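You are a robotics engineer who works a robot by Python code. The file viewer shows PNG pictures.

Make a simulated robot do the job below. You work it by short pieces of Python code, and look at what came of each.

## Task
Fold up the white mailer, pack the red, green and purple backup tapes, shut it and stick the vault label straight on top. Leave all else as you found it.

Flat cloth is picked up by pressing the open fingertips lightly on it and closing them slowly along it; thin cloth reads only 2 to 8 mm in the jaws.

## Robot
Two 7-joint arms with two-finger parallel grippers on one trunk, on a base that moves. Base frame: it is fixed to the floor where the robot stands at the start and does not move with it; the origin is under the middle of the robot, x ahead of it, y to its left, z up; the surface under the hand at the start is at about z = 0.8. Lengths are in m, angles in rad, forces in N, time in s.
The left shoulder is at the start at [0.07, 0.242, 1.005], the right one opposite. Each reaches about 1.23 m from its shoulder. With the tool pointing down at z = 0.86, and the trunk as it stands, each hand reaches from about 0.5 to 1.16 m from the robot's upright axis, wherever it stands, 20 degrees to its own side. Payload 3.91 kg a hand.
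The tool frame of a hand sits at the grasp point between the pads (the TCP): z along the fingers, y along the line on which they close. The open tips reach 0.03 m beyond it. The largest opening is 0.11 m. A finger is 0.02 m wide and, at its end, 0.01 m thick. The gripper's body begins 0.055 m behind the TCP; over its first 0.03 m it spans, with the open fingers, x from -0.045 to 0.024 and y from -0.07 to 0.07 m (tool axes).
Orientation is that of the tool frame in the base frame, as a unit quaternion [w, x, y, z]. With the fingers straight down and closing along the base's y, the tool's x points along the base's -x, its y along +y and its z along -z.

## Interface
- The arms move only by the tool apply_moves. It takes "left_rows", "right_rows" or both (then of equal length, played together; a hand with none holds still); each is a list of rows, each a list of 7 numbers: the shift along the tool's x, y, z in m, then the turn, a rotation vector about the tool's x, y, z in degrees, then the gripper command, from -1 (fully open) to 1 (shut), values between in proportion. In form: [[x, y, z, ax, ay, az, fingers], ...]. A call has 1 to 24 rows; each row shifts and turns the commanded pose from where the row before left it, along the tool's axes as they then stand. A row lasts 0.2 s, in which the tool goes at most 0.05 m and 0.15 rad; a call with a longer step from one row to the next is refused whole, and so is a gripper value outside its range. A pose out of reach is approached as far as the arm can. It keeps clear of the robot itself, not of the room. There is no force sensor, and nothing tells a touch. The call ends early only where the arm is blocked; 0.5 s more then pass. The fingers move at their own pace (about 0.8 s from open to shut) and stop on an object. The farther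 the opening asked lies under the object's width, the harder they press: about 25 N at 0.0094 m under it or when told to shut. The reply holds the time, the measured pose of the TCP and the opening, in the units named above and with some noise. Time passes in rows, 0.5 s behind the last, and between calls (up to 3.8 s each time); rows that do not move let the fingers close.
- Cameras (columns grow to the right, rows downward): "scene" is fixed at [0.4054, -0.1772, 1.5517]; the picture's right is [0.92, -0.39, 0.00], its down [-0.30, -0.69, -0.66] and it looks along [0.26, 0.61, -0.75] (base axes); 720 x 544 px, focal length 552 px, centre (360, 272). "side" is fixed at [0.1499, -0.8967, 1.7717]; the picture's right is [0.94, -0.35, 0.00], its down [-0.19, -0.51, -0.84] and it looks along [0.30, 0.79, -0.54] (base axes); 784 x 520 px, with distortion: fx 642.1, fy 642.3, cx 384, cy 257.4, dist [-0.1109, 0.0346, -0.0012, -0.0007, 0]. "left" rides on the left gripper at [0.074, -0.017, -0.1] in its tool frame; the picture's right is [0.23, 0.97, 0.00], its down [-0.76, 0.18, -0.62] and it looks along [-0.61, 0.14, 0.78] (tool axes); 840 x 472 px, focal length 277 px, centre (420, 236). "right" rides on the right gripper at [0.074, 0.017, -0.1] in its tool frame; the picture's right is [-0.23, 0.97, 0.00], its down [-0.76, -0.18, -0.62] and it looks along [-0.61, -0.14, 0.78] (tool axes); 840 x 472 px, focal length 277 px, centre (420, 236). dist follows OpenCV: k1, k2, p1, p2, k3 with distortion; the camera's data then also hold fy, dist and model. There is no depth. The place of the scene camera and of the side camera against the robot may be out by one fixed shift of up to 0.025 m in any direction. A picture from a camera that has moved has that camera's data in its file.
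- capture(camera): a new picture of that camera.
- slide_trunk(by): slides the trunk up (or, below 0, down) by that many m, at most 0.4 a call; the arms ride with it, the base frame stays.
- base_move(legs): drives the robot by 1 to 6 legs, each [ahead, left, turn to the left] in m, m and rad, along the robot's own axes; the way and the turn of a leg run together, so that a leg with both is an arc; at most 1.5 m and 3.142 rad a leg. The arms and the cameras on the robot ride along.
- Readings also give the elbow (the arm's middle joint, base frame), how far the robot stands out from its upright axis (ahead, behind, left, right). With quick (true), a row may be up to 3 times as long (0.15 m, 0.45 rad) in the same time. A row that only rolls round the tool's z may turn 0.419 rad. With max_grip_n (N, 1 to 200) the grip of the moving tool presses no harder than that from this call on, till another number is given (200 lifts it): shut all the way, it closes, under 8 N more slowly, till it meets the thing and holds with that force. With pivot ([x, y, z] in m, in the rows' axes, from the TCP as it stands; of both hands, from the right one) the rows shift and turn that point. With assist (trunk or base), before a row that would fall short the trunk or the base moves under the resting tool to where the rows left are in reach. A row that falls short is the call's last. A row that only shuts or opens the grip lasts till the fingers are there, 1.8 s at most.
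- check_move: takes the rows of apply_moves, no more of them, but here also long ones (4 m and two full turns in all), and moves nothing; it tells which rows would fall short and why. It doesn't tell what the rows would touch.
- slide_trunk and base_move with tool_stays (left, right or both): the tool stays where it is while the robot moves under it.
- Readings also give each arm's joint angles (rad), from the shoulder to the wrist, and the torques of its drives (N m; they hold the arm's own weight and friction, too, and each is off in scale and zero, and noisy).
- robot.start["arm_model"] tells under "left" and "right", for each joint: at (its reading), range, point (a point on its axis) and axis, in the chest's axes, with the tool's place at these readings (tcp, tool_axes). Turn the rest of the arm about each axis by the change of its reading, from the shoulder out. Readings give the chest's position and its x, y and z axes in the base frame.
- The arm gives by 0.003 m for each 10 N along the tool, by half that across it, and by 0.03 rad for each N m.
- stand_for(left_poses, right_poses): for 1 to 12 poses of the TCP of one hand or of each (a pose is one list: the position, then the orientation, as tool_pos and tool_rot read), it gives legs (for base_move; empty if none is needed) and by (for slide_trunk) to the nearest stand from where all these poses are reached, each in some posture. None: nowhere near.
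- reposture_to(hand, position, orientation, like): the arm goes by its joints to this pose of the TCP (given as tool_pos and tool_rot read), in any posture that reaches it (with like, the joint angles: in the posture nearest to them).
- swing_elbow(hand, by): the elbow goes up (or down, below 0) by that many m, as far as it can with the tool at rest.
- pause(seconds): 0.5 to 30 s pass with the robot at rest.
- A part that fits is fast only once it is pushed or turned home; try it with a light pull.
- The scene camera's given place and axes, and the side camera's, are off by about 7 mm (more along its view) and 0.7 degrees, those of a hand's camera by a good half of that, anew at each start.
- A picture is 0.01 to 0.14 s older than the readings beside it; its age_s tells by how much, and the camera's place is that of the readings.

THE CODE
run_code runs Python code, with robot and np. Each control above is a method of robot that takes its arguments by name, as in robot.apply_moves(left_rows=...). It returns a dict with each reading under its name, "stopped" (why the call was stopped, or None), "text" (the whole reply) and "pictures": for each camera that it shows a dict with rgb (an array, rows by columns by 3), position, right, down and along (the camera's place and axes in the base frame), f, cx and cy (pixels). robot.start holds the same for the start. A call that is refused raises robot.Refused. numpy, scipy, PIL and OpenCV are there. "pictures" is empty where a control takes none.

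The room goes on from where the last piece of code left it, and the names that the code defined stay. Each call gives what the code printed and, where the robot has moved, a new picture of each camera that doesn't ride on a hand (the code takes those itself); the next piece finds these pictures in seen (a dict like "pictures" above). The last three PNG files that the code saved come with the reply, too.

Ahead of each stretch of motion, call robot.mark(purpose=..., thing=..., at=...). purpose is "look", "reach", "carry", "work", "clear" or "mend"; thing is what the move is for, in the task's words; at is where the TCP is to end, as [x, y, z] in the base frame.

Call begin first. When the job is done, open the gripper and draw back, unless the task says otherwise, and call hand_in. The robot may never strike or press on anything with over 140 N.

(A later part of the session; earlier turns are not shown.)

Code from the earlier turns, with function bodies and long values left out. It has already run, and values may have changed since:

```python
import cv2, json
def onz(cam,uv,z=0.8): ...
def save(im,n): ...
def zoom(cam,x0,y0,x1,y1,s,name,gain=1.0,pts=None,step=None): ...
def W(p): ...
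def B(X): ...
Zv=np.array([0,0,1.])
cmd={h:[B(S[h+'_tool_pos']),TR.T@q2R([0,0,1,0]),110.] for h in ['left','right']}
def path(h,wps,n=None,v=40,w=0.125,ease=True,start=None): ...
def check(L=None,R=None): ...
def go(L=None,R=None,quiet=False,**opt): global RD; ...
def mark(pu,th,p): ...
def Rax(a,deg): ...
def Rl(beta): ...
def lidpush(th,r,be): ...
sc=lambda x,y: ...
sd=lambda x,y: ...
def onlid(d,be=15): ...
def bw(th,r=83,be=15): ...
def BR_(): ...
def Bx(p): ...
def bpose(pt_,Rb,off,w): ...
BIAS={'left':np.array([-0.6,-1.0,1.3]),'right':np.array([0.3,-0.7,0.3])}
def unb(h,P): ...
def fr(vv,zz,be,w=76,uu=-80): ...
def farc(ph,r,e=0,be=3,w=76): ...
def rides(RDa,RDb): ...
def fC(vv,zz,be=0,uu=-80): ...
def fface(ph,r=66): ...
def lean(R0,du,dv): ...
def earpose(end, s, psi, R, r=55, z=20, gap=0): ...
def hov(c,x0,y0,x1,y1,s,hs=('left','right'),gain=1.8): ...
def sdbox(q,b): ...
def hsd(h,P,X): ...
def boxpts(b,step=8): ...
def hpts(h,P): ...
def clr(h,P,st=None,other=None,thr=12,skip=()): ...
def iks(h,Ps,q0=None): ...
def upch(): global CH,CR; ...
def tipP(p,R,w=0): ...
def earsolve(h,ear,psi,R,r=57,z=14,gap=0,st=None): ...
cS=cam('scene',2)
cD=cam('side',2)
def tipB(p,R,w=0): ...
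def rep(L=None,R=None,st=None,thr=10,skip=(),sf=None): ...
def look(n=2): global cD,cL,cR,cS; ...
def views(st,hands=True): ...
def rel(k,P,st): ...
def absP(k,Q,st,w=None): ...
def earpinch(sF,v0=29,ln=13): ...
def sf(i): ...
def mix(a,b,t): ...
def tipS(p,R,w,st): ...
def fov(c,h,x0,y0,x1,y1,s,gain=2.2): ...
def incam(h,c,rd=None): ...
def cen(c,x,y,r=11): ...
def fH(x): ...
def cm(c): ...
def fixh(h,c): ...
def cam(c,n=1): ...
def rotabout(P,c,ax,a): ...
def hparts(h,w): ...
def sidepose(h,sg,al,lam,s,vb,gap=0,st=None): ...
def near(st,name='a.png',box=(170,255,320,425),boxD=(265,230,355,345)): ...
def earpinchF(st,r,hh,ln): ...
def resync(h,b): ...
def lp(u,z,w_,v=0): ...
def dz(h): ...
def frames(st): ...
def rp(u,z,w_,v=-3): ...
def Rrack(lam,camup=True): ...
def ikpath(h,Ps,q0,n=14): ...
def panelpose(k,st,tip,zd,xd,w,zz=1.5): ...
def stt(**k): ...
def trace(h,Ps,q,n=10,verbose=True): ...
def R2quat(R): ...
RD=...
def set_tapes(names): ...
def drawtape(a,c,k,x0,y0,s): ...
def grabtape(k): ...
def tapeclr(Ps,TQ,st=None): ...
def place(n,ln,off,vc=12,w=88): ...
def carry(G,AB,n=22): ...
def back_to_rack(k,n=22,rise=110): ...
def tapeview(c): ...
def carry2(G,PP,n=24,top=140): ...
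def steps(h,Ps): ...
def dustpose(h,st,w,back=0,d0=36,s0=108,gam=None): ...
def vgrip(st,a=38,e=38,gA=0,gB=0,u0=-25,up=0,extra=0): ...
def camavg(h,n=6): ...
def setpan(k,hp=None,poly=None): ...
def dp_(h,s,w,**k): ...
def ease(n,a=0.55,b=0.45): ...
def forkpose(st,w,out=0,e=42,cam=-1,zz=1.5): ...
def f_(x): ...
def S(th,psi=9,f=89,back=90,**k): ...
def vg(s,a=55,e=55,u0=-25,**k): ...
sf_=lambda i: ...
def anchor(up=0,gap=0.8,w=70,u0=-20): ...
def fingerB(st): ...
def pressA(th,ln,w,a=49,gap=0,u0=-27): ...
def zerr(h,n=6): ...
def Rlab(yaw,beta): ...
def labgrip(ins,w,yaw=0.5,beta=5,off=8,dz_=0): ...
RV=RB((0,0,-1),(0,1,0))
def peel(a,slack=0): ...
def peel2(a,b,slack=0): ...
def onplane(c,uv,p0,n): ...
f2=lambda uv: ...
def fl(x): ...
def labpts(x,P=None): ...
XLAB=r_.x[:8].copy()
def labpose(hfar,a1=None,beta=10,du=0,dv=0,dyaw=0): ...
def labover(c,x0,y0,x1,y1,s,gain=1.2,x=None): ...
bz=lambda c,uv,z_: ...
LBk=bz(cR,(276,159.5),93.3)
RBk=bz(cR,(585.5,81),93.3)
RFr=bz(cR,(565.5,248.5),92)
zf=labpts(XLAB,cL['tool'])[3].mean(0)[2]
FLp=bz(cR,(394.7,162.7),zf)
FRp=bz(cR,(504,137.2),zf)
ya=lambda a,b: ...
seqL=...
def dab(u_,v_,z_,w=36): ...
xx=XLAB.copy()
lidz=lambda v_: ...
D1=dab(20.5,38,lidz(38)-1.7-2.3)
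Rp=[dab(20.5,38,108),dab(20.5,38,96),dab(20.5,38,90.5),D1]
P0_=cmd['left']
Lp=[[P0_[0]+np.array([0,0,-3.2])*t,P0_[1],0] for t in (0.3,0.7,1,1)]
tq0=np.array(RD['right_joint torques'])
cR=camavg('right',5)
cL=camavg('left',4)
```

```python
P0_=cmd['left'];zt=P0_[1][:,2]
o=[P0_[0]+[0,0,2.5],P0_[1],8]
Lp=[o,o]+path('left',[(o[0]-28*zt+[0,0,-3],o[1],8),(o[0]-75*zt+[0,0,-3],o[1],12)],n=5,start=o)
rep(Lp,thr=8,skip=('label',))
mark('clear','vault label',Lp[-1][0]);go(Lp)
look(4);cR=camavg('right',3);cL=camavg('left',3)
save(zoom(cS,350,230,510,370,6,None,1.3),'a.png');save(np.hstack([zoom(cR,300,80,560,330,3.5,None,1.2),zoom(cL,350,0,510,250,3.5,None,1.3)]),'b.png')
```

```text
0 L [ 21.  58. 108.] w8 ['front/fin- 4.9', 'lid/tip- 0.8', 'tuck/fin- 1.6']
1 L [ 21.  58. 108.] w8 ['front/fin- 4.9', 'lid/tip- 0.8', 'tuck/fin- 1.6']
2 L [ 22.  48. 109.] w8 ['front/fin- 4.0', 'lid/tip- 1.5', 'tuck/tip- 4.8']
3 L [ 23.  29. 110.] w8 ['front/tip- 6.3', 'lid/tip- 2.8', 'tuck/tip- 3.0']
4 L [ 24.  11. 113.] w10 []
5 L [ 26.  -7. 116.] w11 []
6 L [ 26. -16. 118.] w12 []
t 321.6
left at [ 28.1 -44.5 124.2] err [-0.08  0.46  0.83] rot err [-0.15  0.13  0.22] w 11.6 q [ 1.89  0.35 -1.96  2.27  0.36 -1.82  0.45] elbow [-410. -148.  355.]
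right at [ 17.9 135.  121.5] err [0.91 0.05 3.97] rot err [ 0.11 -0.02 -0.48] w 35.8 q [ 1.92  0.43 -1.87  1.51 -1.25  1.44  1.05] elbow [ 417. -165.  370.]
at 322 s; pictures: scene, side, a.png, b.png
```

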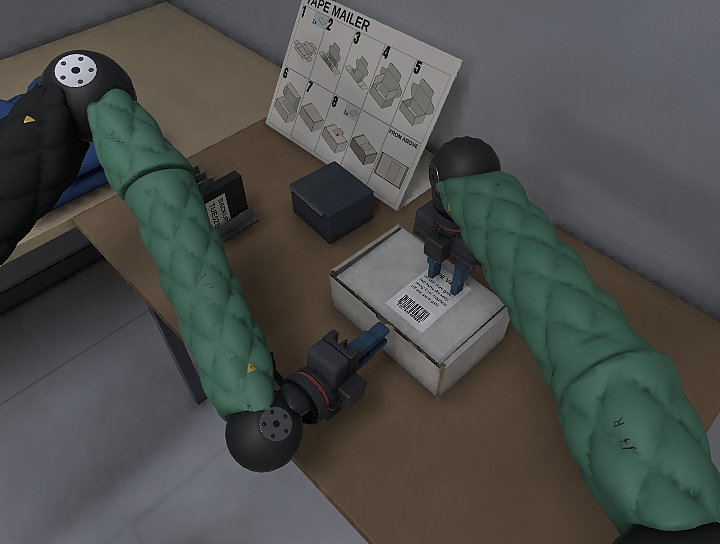

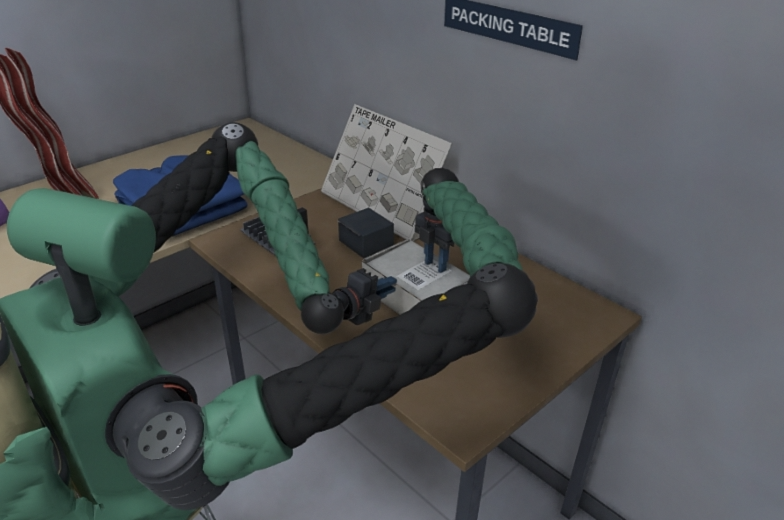

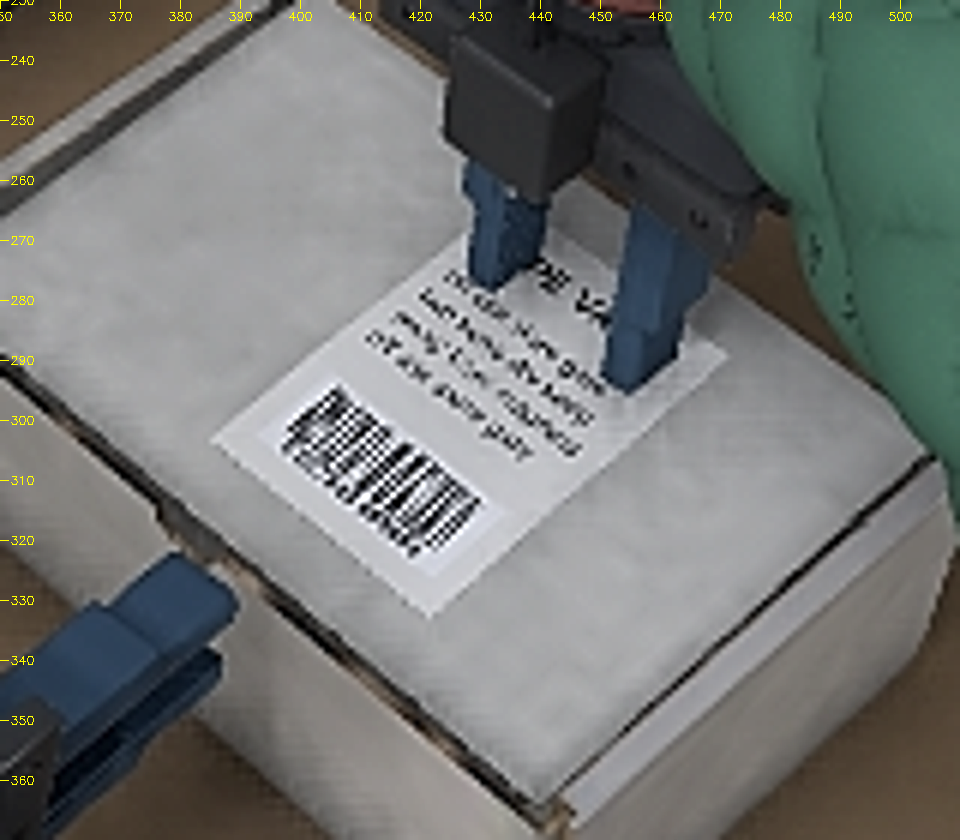

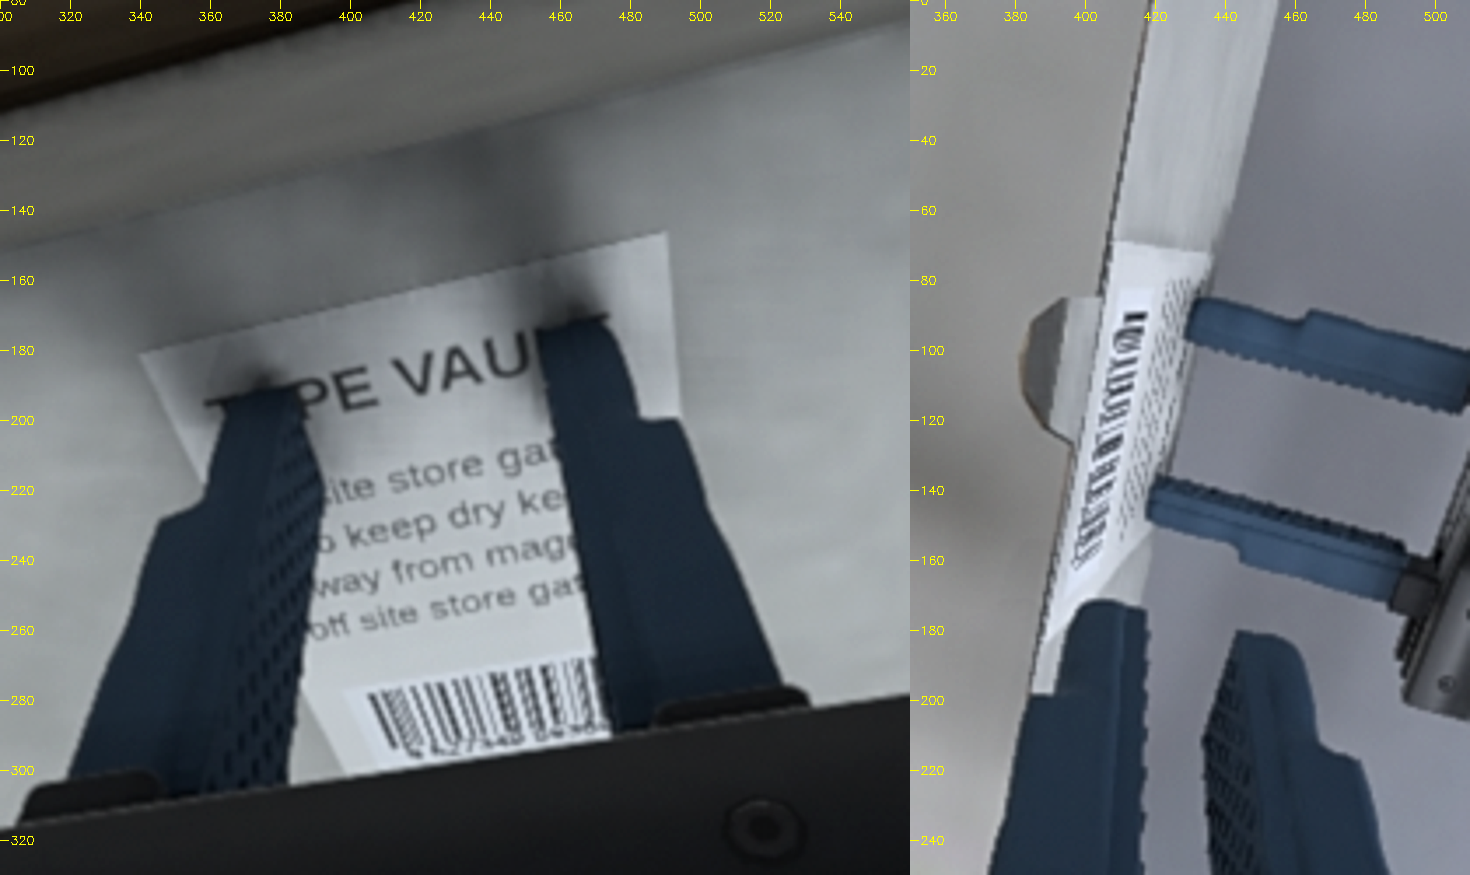

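```python
def press_at(v0,v1,depth=3.5):
    z1=lidz(v1)
    return [dab(20.5,v0,lidz(v0)+7),dab(20.5,(v0+v1)/2,z1+13),dab(20.5,v1,z1+6),dab(20.5,v1,z1-1),dab(20.5,v1,z1-depth),dab(20.5,v1,z1-depth)]
for v0,v1 in ((38,1),(1,-37)):
    Rp=press_at(v0,v1)
    mark('work','vault label',Rp[-1][0]);go(None,Rp,quiet=True)
    print(v1,zerr('right'),(np.array(RD['right_joint torques'])-tq0).round(1))
look(4);cR=camavg('right',3);cL=camavg('left',3)
save(zoom(cS,320,210,530,410,4.5,None,1.3),'a.png');save(np.hstack([zoom(cR,260,0,600,280,3,None,1.2),zoom(cL,350,0,510,240,3.5,None,1.3)]),'b.png')
```

```text
1 [ 1.3  -0.71  2.54] [-6.9 -2.1 -2.6  3.4  0.2  0.2 -0. ]
-37 [0.65 0.09 3.96] [-8.  -2.  -2.4  2.7  0.3  0.3 -0.1]
at 326 s; pictures: scene, side, a.png, b.png
```

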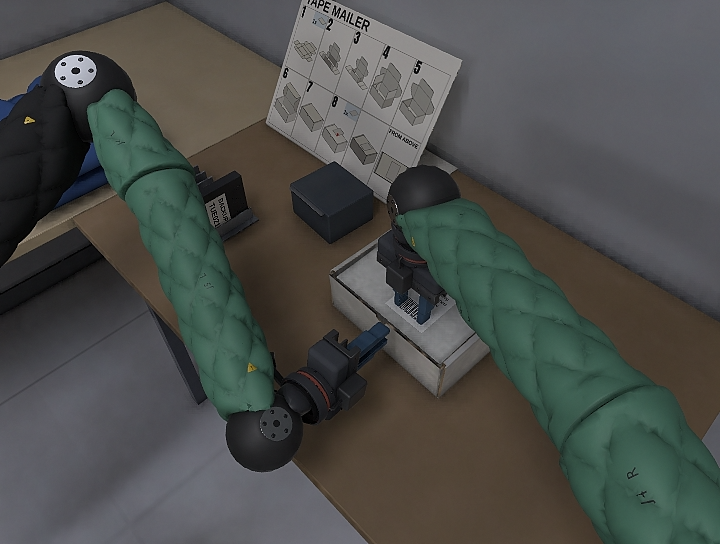

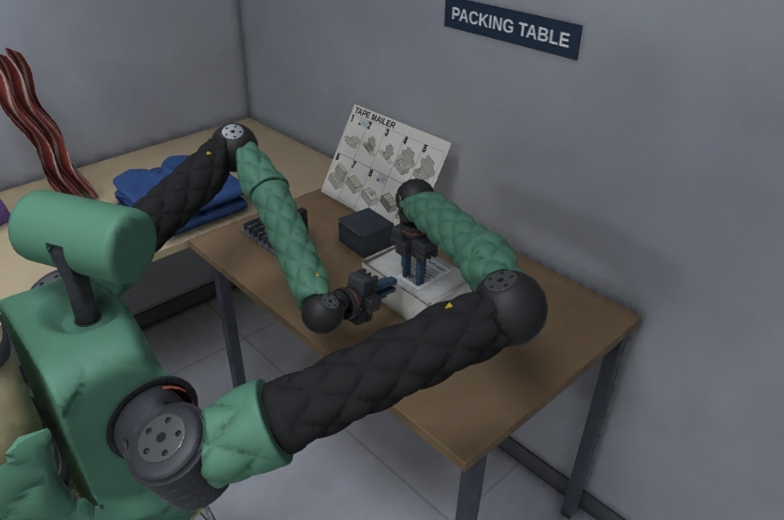

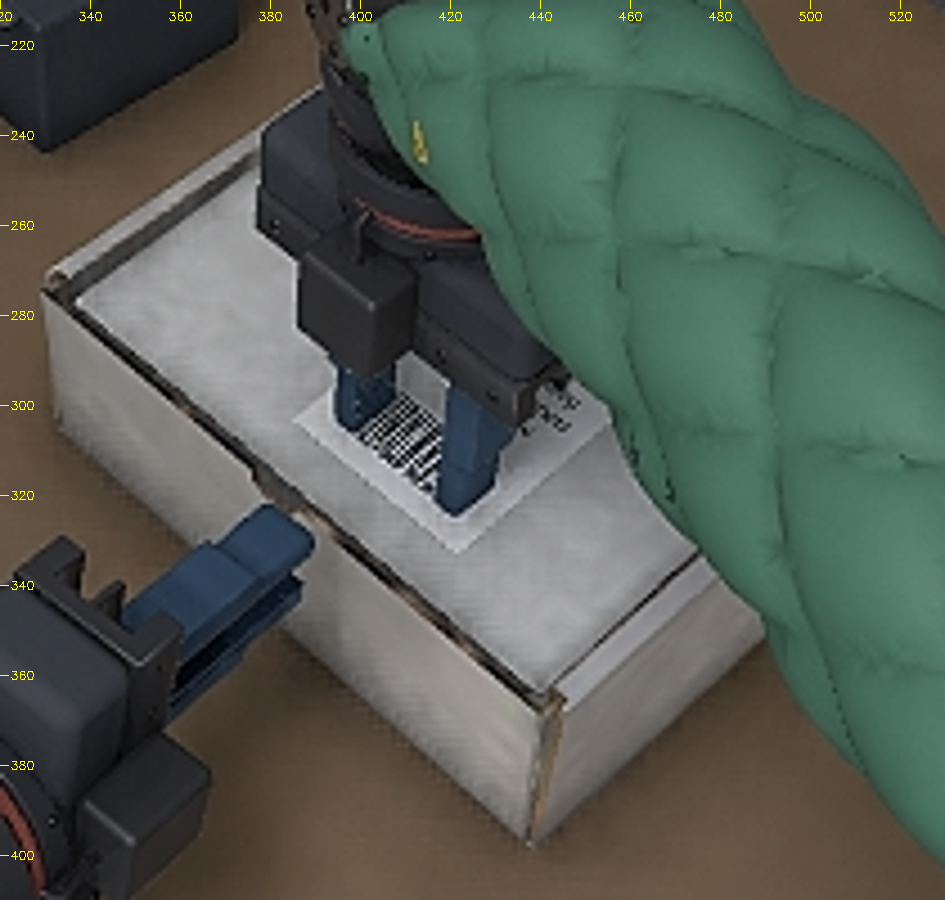

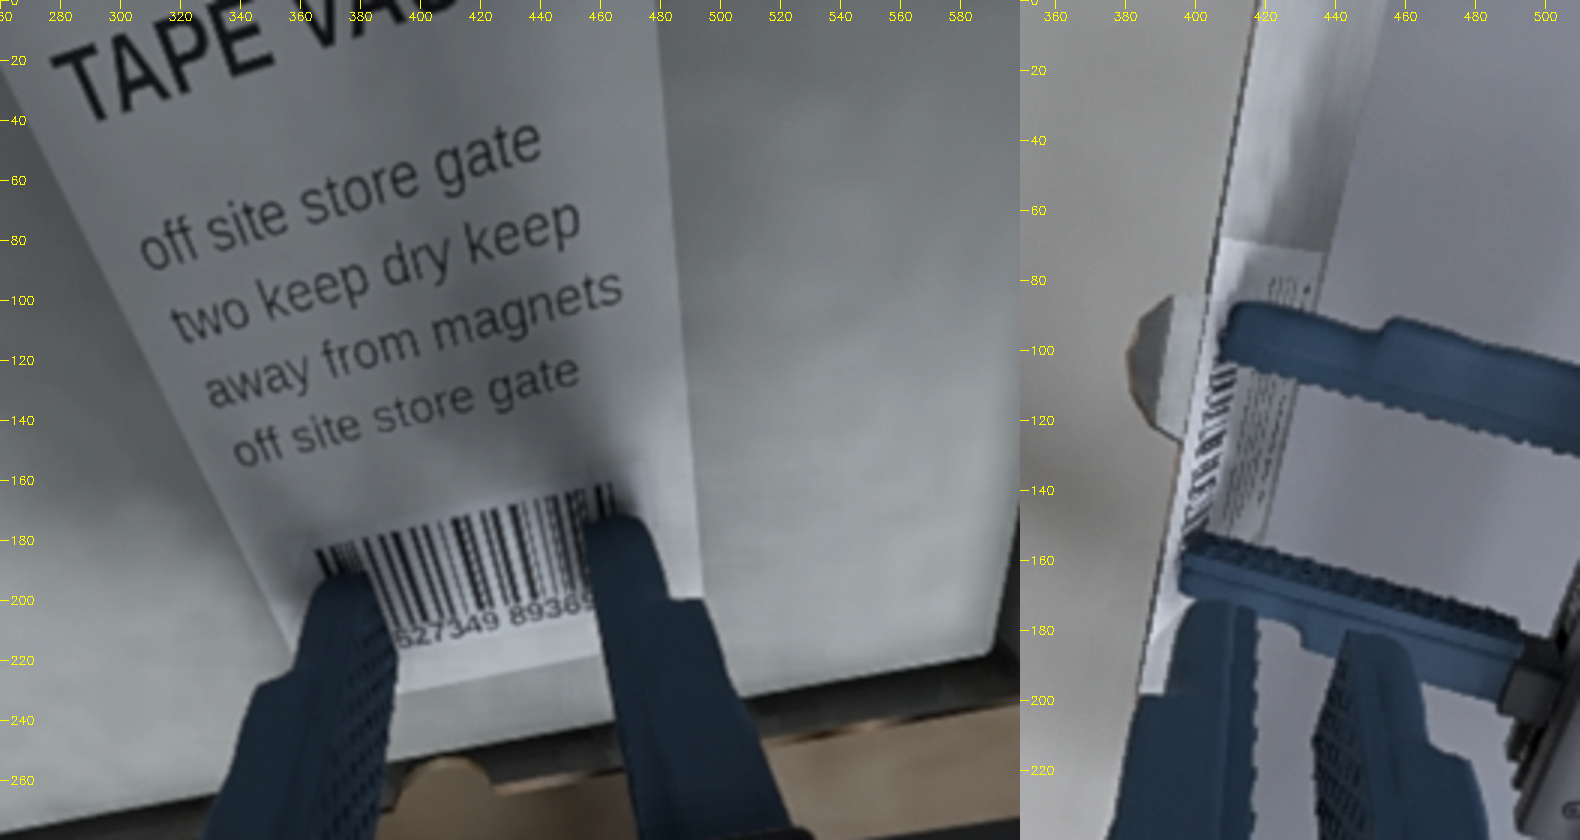

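```python
RF=tipP((215,60,215),RV,100);LF=tipP((-140,-50,205),Rlab(0,30),100)
Rp=path('right',[(cmd['right'][0]+[2,0,45],None,40),(cmd['right'][0]+[60,0,100],None,70),RF],n=9)
Lp=path('left',[(cmd['left'][0]+[-40,-12,35],None,40),LF],n=9)
rep(Lp,Rp,thr=15,skip=('label',));r=check(Lp,Rp)
mark('clear','white mailer',RF[0]);go(Lp,Rp)
look(6);cR=camavg('right',4);cL=camavg('left',3)
save(np.hstack([zoom(cS,320,210,530,410,4.5,None,1.3),zoom(cD,345,220,495,345,7.2,None,1.2)]),'a.png')
save(zoom(cR,0,0,560,380,2.6,None,1.2),'b.png')
a0=robot.start['pictures']
save(np.vstack([np.hstack([zoom(a0['scene'],0,0,480,280,1.9,None,1.3),zoom(cS,0,0,480,280,1.9,None,1.3)]),np.hstack([zoom(a0['side'],0,30,480,290,1.9,None,1.1),zoom(cD,0,30,480,290,1.9,None,1.1)])]),'c.png')
```

```text
0 L [ 17. -19. 128.] w19 [] | R [ 15.  60. 105.] w38 ['lid/tip+ 11.0']
1 L [ -1. -24. 144.] w32 [] | R [ 18.  60. 135.] w43 []
2 L [-21. -29. 157.] w44 [] | R [ 39.  60. 162.] w55 []
3 L [-41. -34. 168.] w54 [] | R [ 70.  60. 182.] w68 []
4 L [-61. -38. 178.] w64 [] | R [ 98.  60. 194.] w76 []
5 L [-83. -42. 188.] w75 [] | R [129.  60. 203.] w83 []
6 L [-105.  -46.  196.] w85 [] | R [162.  60. 211.] w90 []
7 L [-129.  -49.  202.] w95 [] | R [198.  60. 215.] w97 []
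8 L [-140.  -50.  205.] w100 [] | R [215.  60. 215.] w100 []
every row is in reach
t 328.6
left at [-141.3  -75.   219.3] err [-1.29  1.02 -0.7 ] rot err [-0.27 -0.02  0.02] w 99.9 q [ 2.09  0.83 -1.82  2.44  0.84 -1.46  0.13] elbow [-633. -300.  390.]
right at [213.6  59.9 246.2] err [-1.43 -0.08  1.2 ] rot err [-0.06 -0.34 -0.21] w 100.1 q [ 2.1   0.78 -1.85  1.72 -1.2   1.62  0.9 ] elbow [ 579. -291.  403.]
at 329 s; pictures: scene, side, b.png, c.png
```

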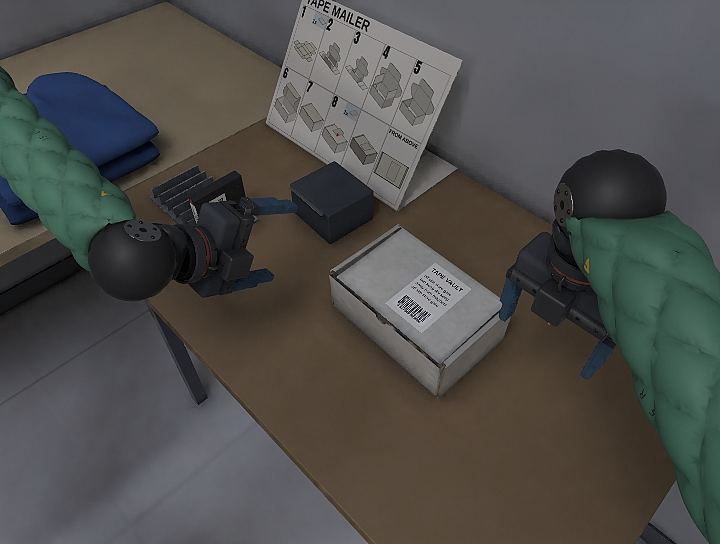

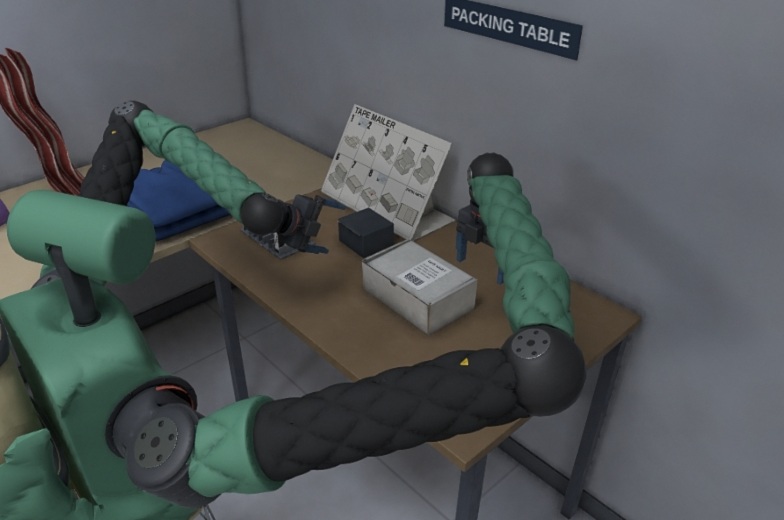

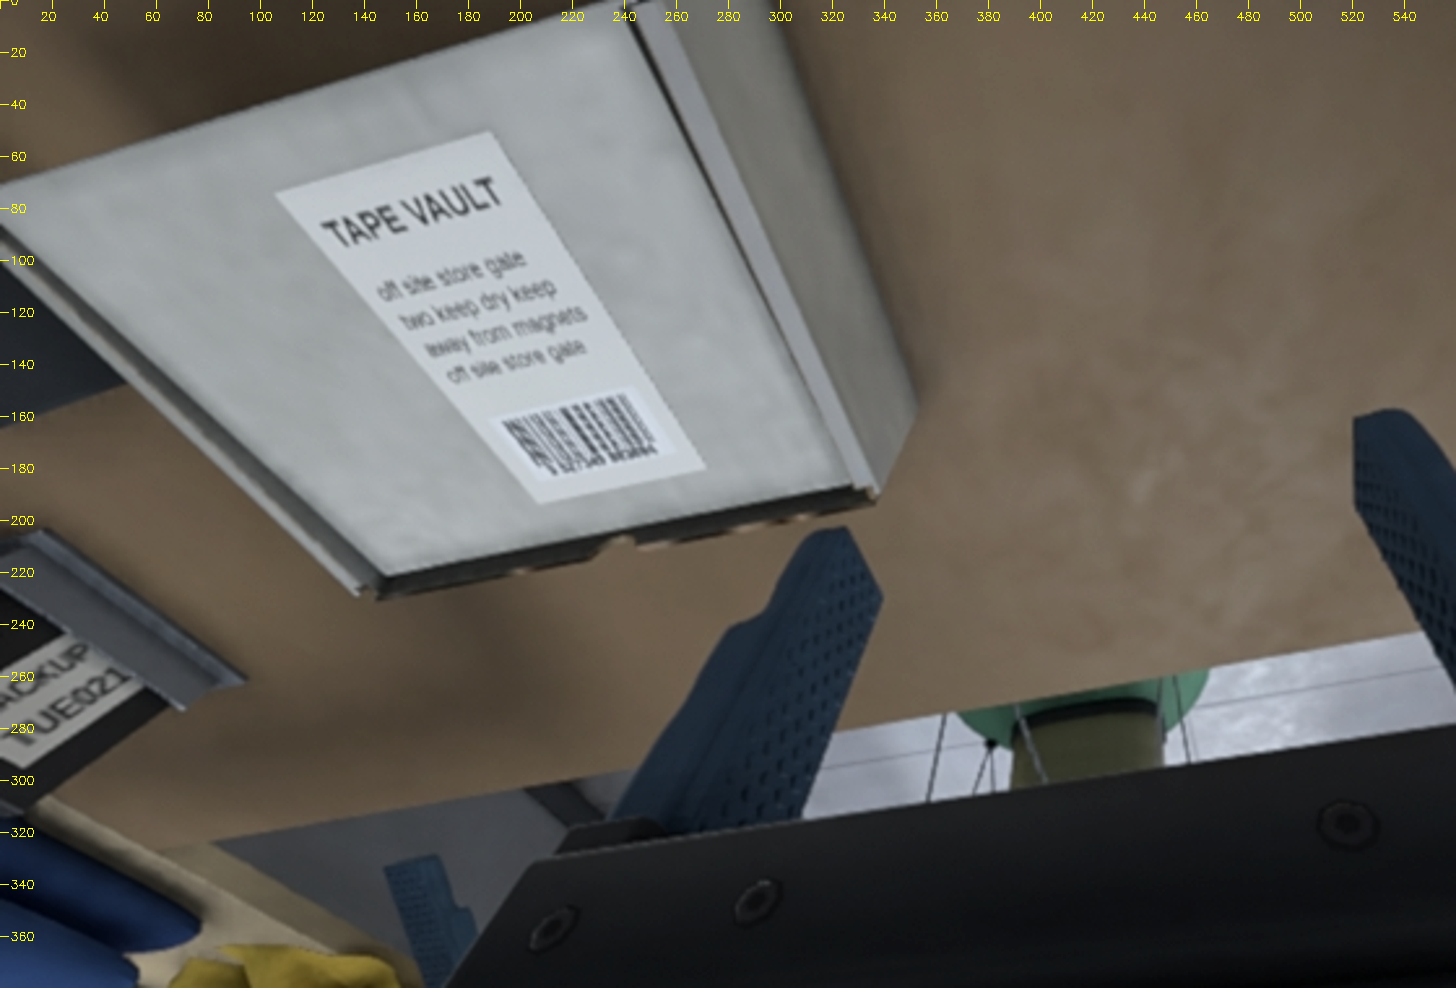

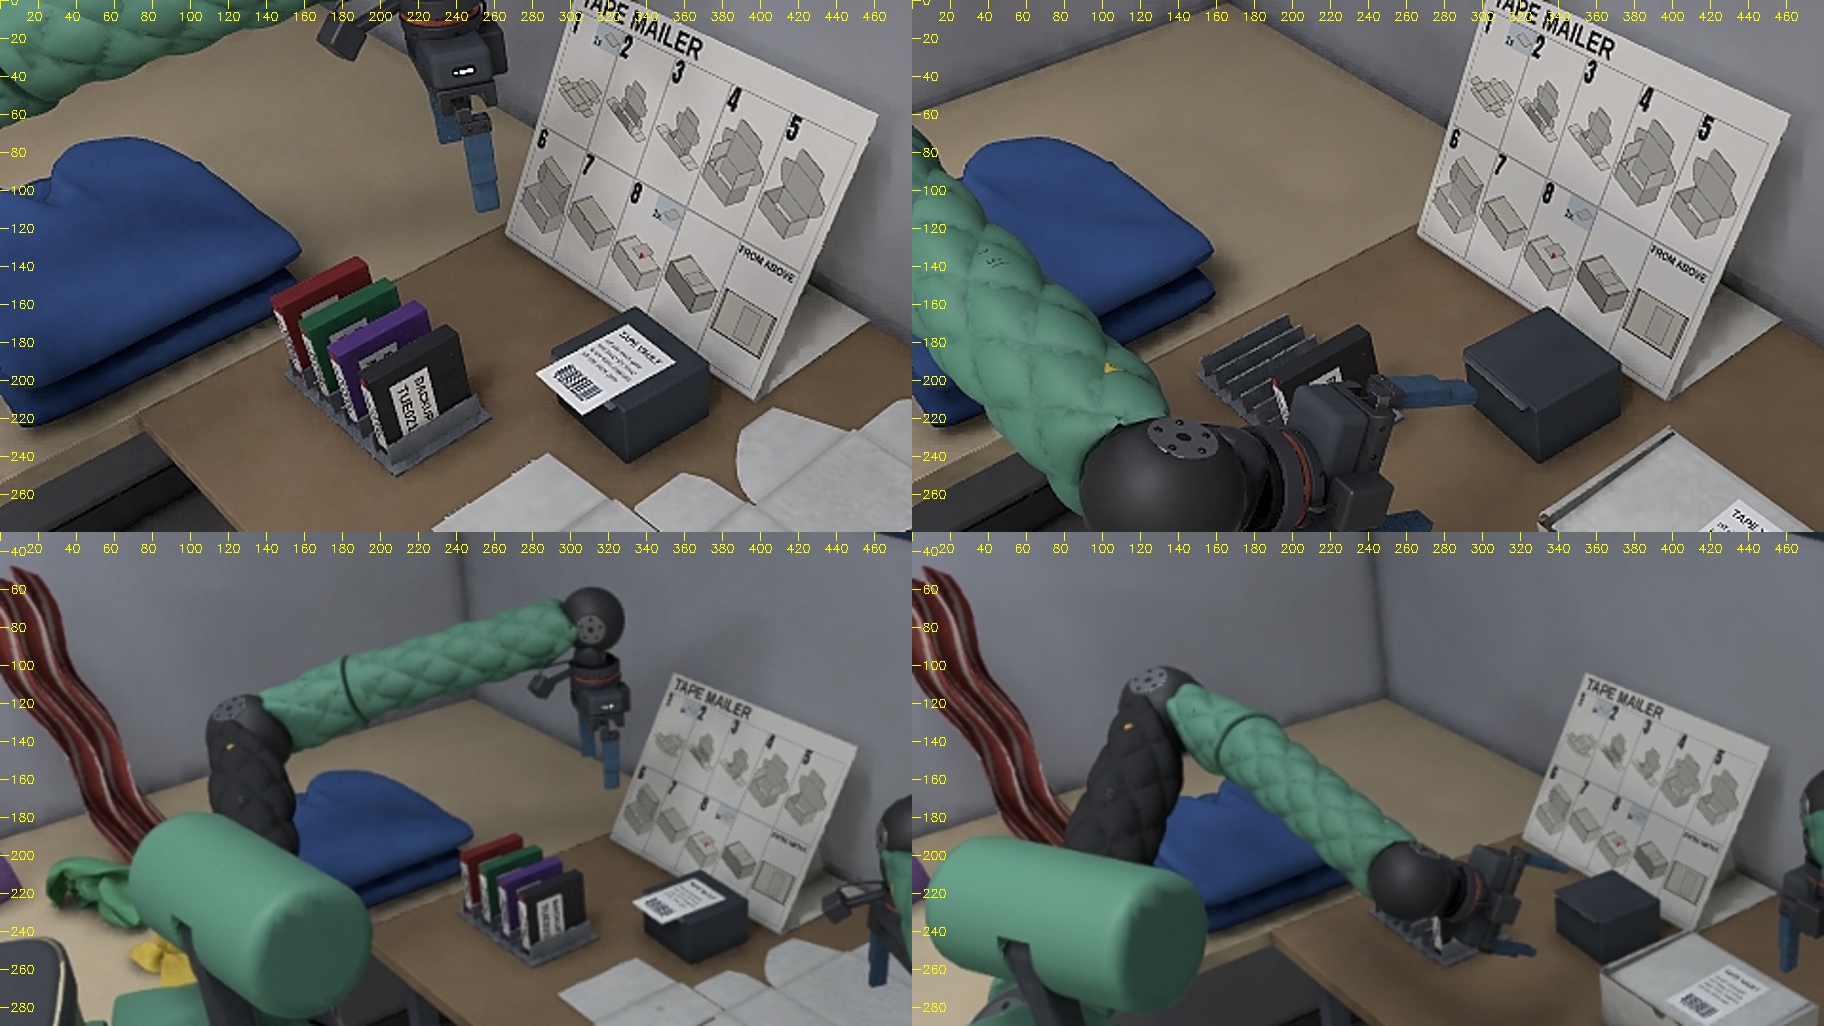

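```python
def onlid_(c,uv):
    p=bz(c,uv,90)
    for _ in range(4): p=bz(c,uv,lidz(p[1]-96.5))
    return p
Lc={k:onlid_(cR,uv) for k,uv in dict(FL=(105.8,74),FR=(188.7,50.2),NR=(271.7,180),NL=(207.3,193.5)).items()}
Dc={k:onlid_(cR,uv) for k,uv in dict(NL=(148.5,221.5),NR=(326,186.3),B0=(0,71.5),B1=(220,0)).items()}
print({k:v_.round(1).tolist() for k,v_ in Lc.items()})
print('label yaw',ya(Lc['FL'],Lc['FR']),ya(Lc['NL'],Lc['NR']),ya(Lc['NL'],Lc['FL'])-90,ya(Lc['NR'],Lc['FR'])-90,'lid yaw',ya(Dc['NL'],Dc['NR']),ya(Dc['B0'],Dc['B1']))
cen_=np.mean(list(Lc.values()),0);print('label centre from lid front edge middle',(Rax(Zv,2)@(cen_-(Dc['NL']+Dc['NR'])/2)).round(1))
cS1,cR1=cS,cR
RD=robot.pause(seconds=4)
look(6);cR=camavg('right',4)
save(np.hstack([zoom(cS1,320,210,530,410,4.3,None,1.3),zoom(cS,320,210,530,410,4.3,None,1.3)]),'a.png')
sh=cv2.phaseCorrelate(cR1['rgb'][150:240,130:340,1].astype(np.float32),cR['rgb'][150:240,130:340,1].astype(np.float32));print('shift of the lid front in px',np.round(sh[0],2))
```

```text
{'FL': [-20.3, 157.3, 92.6], 'FR': [55.5, 154.9, 92.5], 'NR': [51.8, 40.8, 87.3], 'NL': [-23.6, 43.1, 87.4]}
label yaw -1.8167190210160045 -1.7624474125220042 -1.6323187282906133 -1.8763569137949219 lid yaw -1.9043195018120598 -1.2686133831220687
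label centre from lid front edge middle [19.9 75.8  3.4]
shift of the lid front in px [ 0.22 -0.09]
at 333 s; pictures: scene, side, a.png
```

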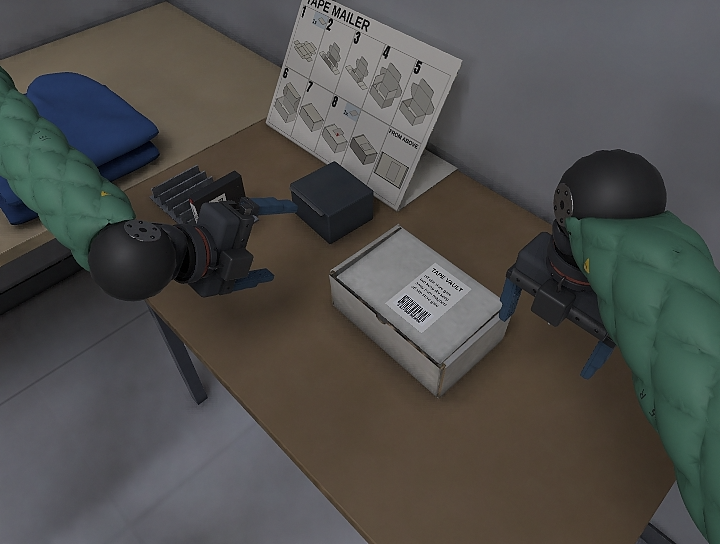

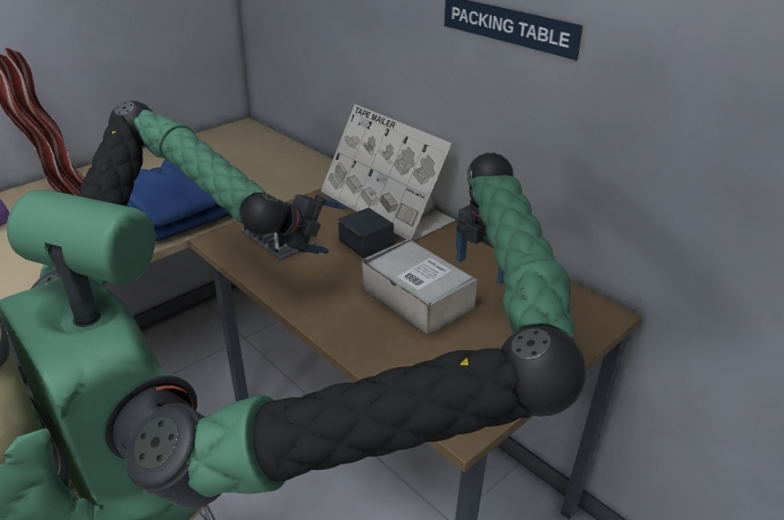

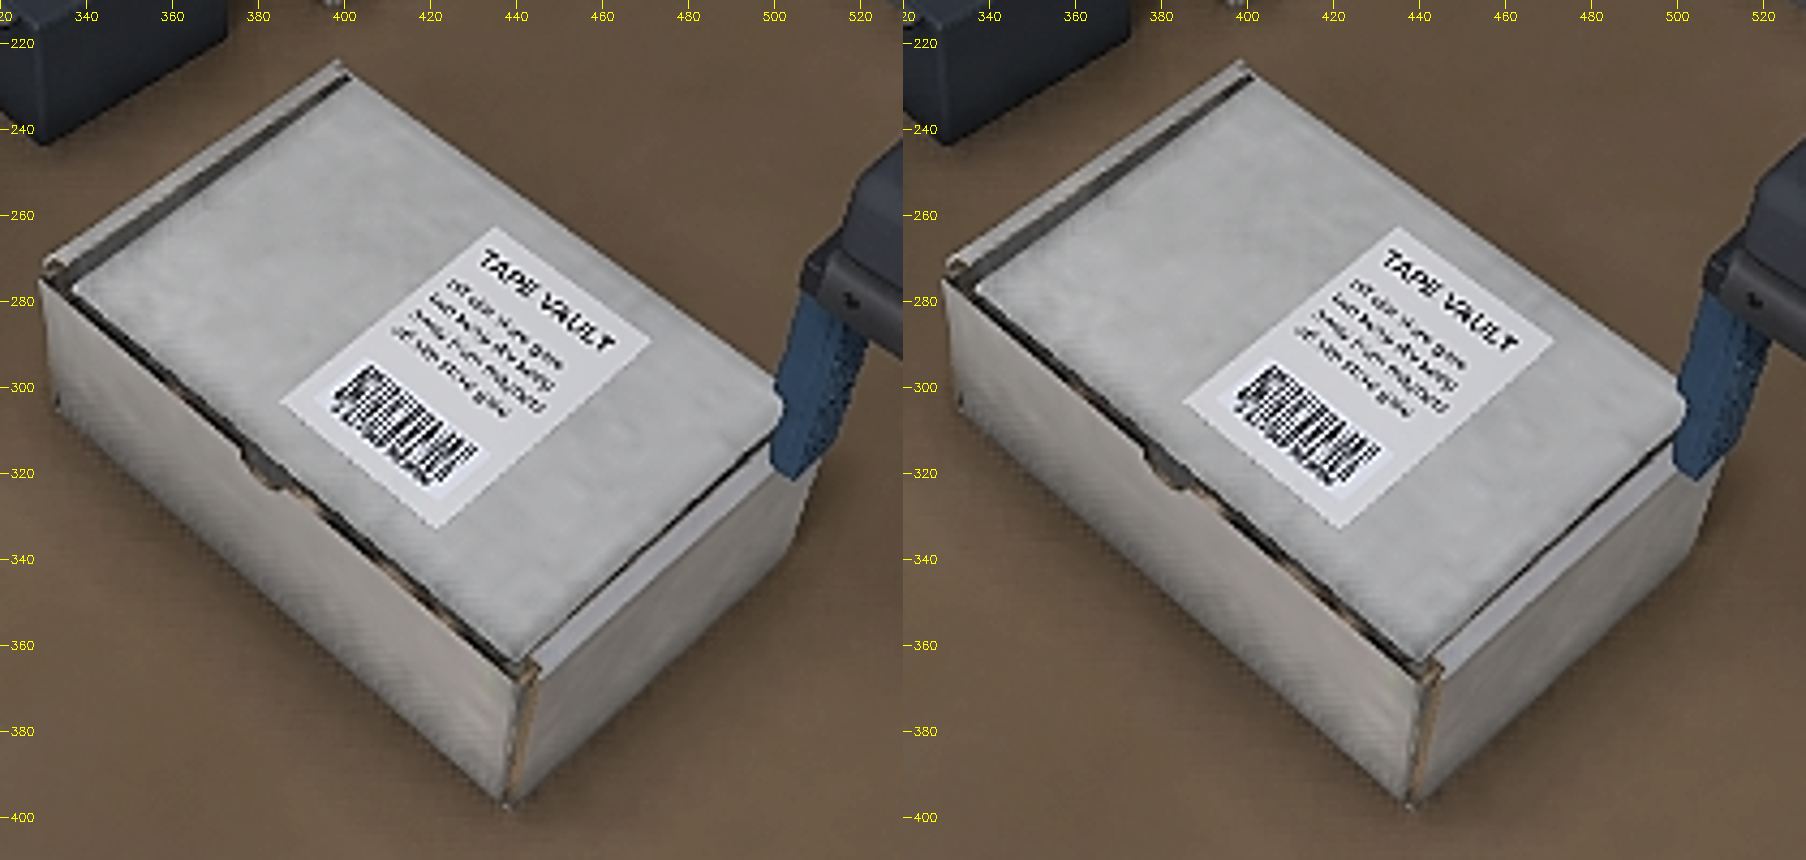

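Request:
hand_in()

```text
Handed in.
```

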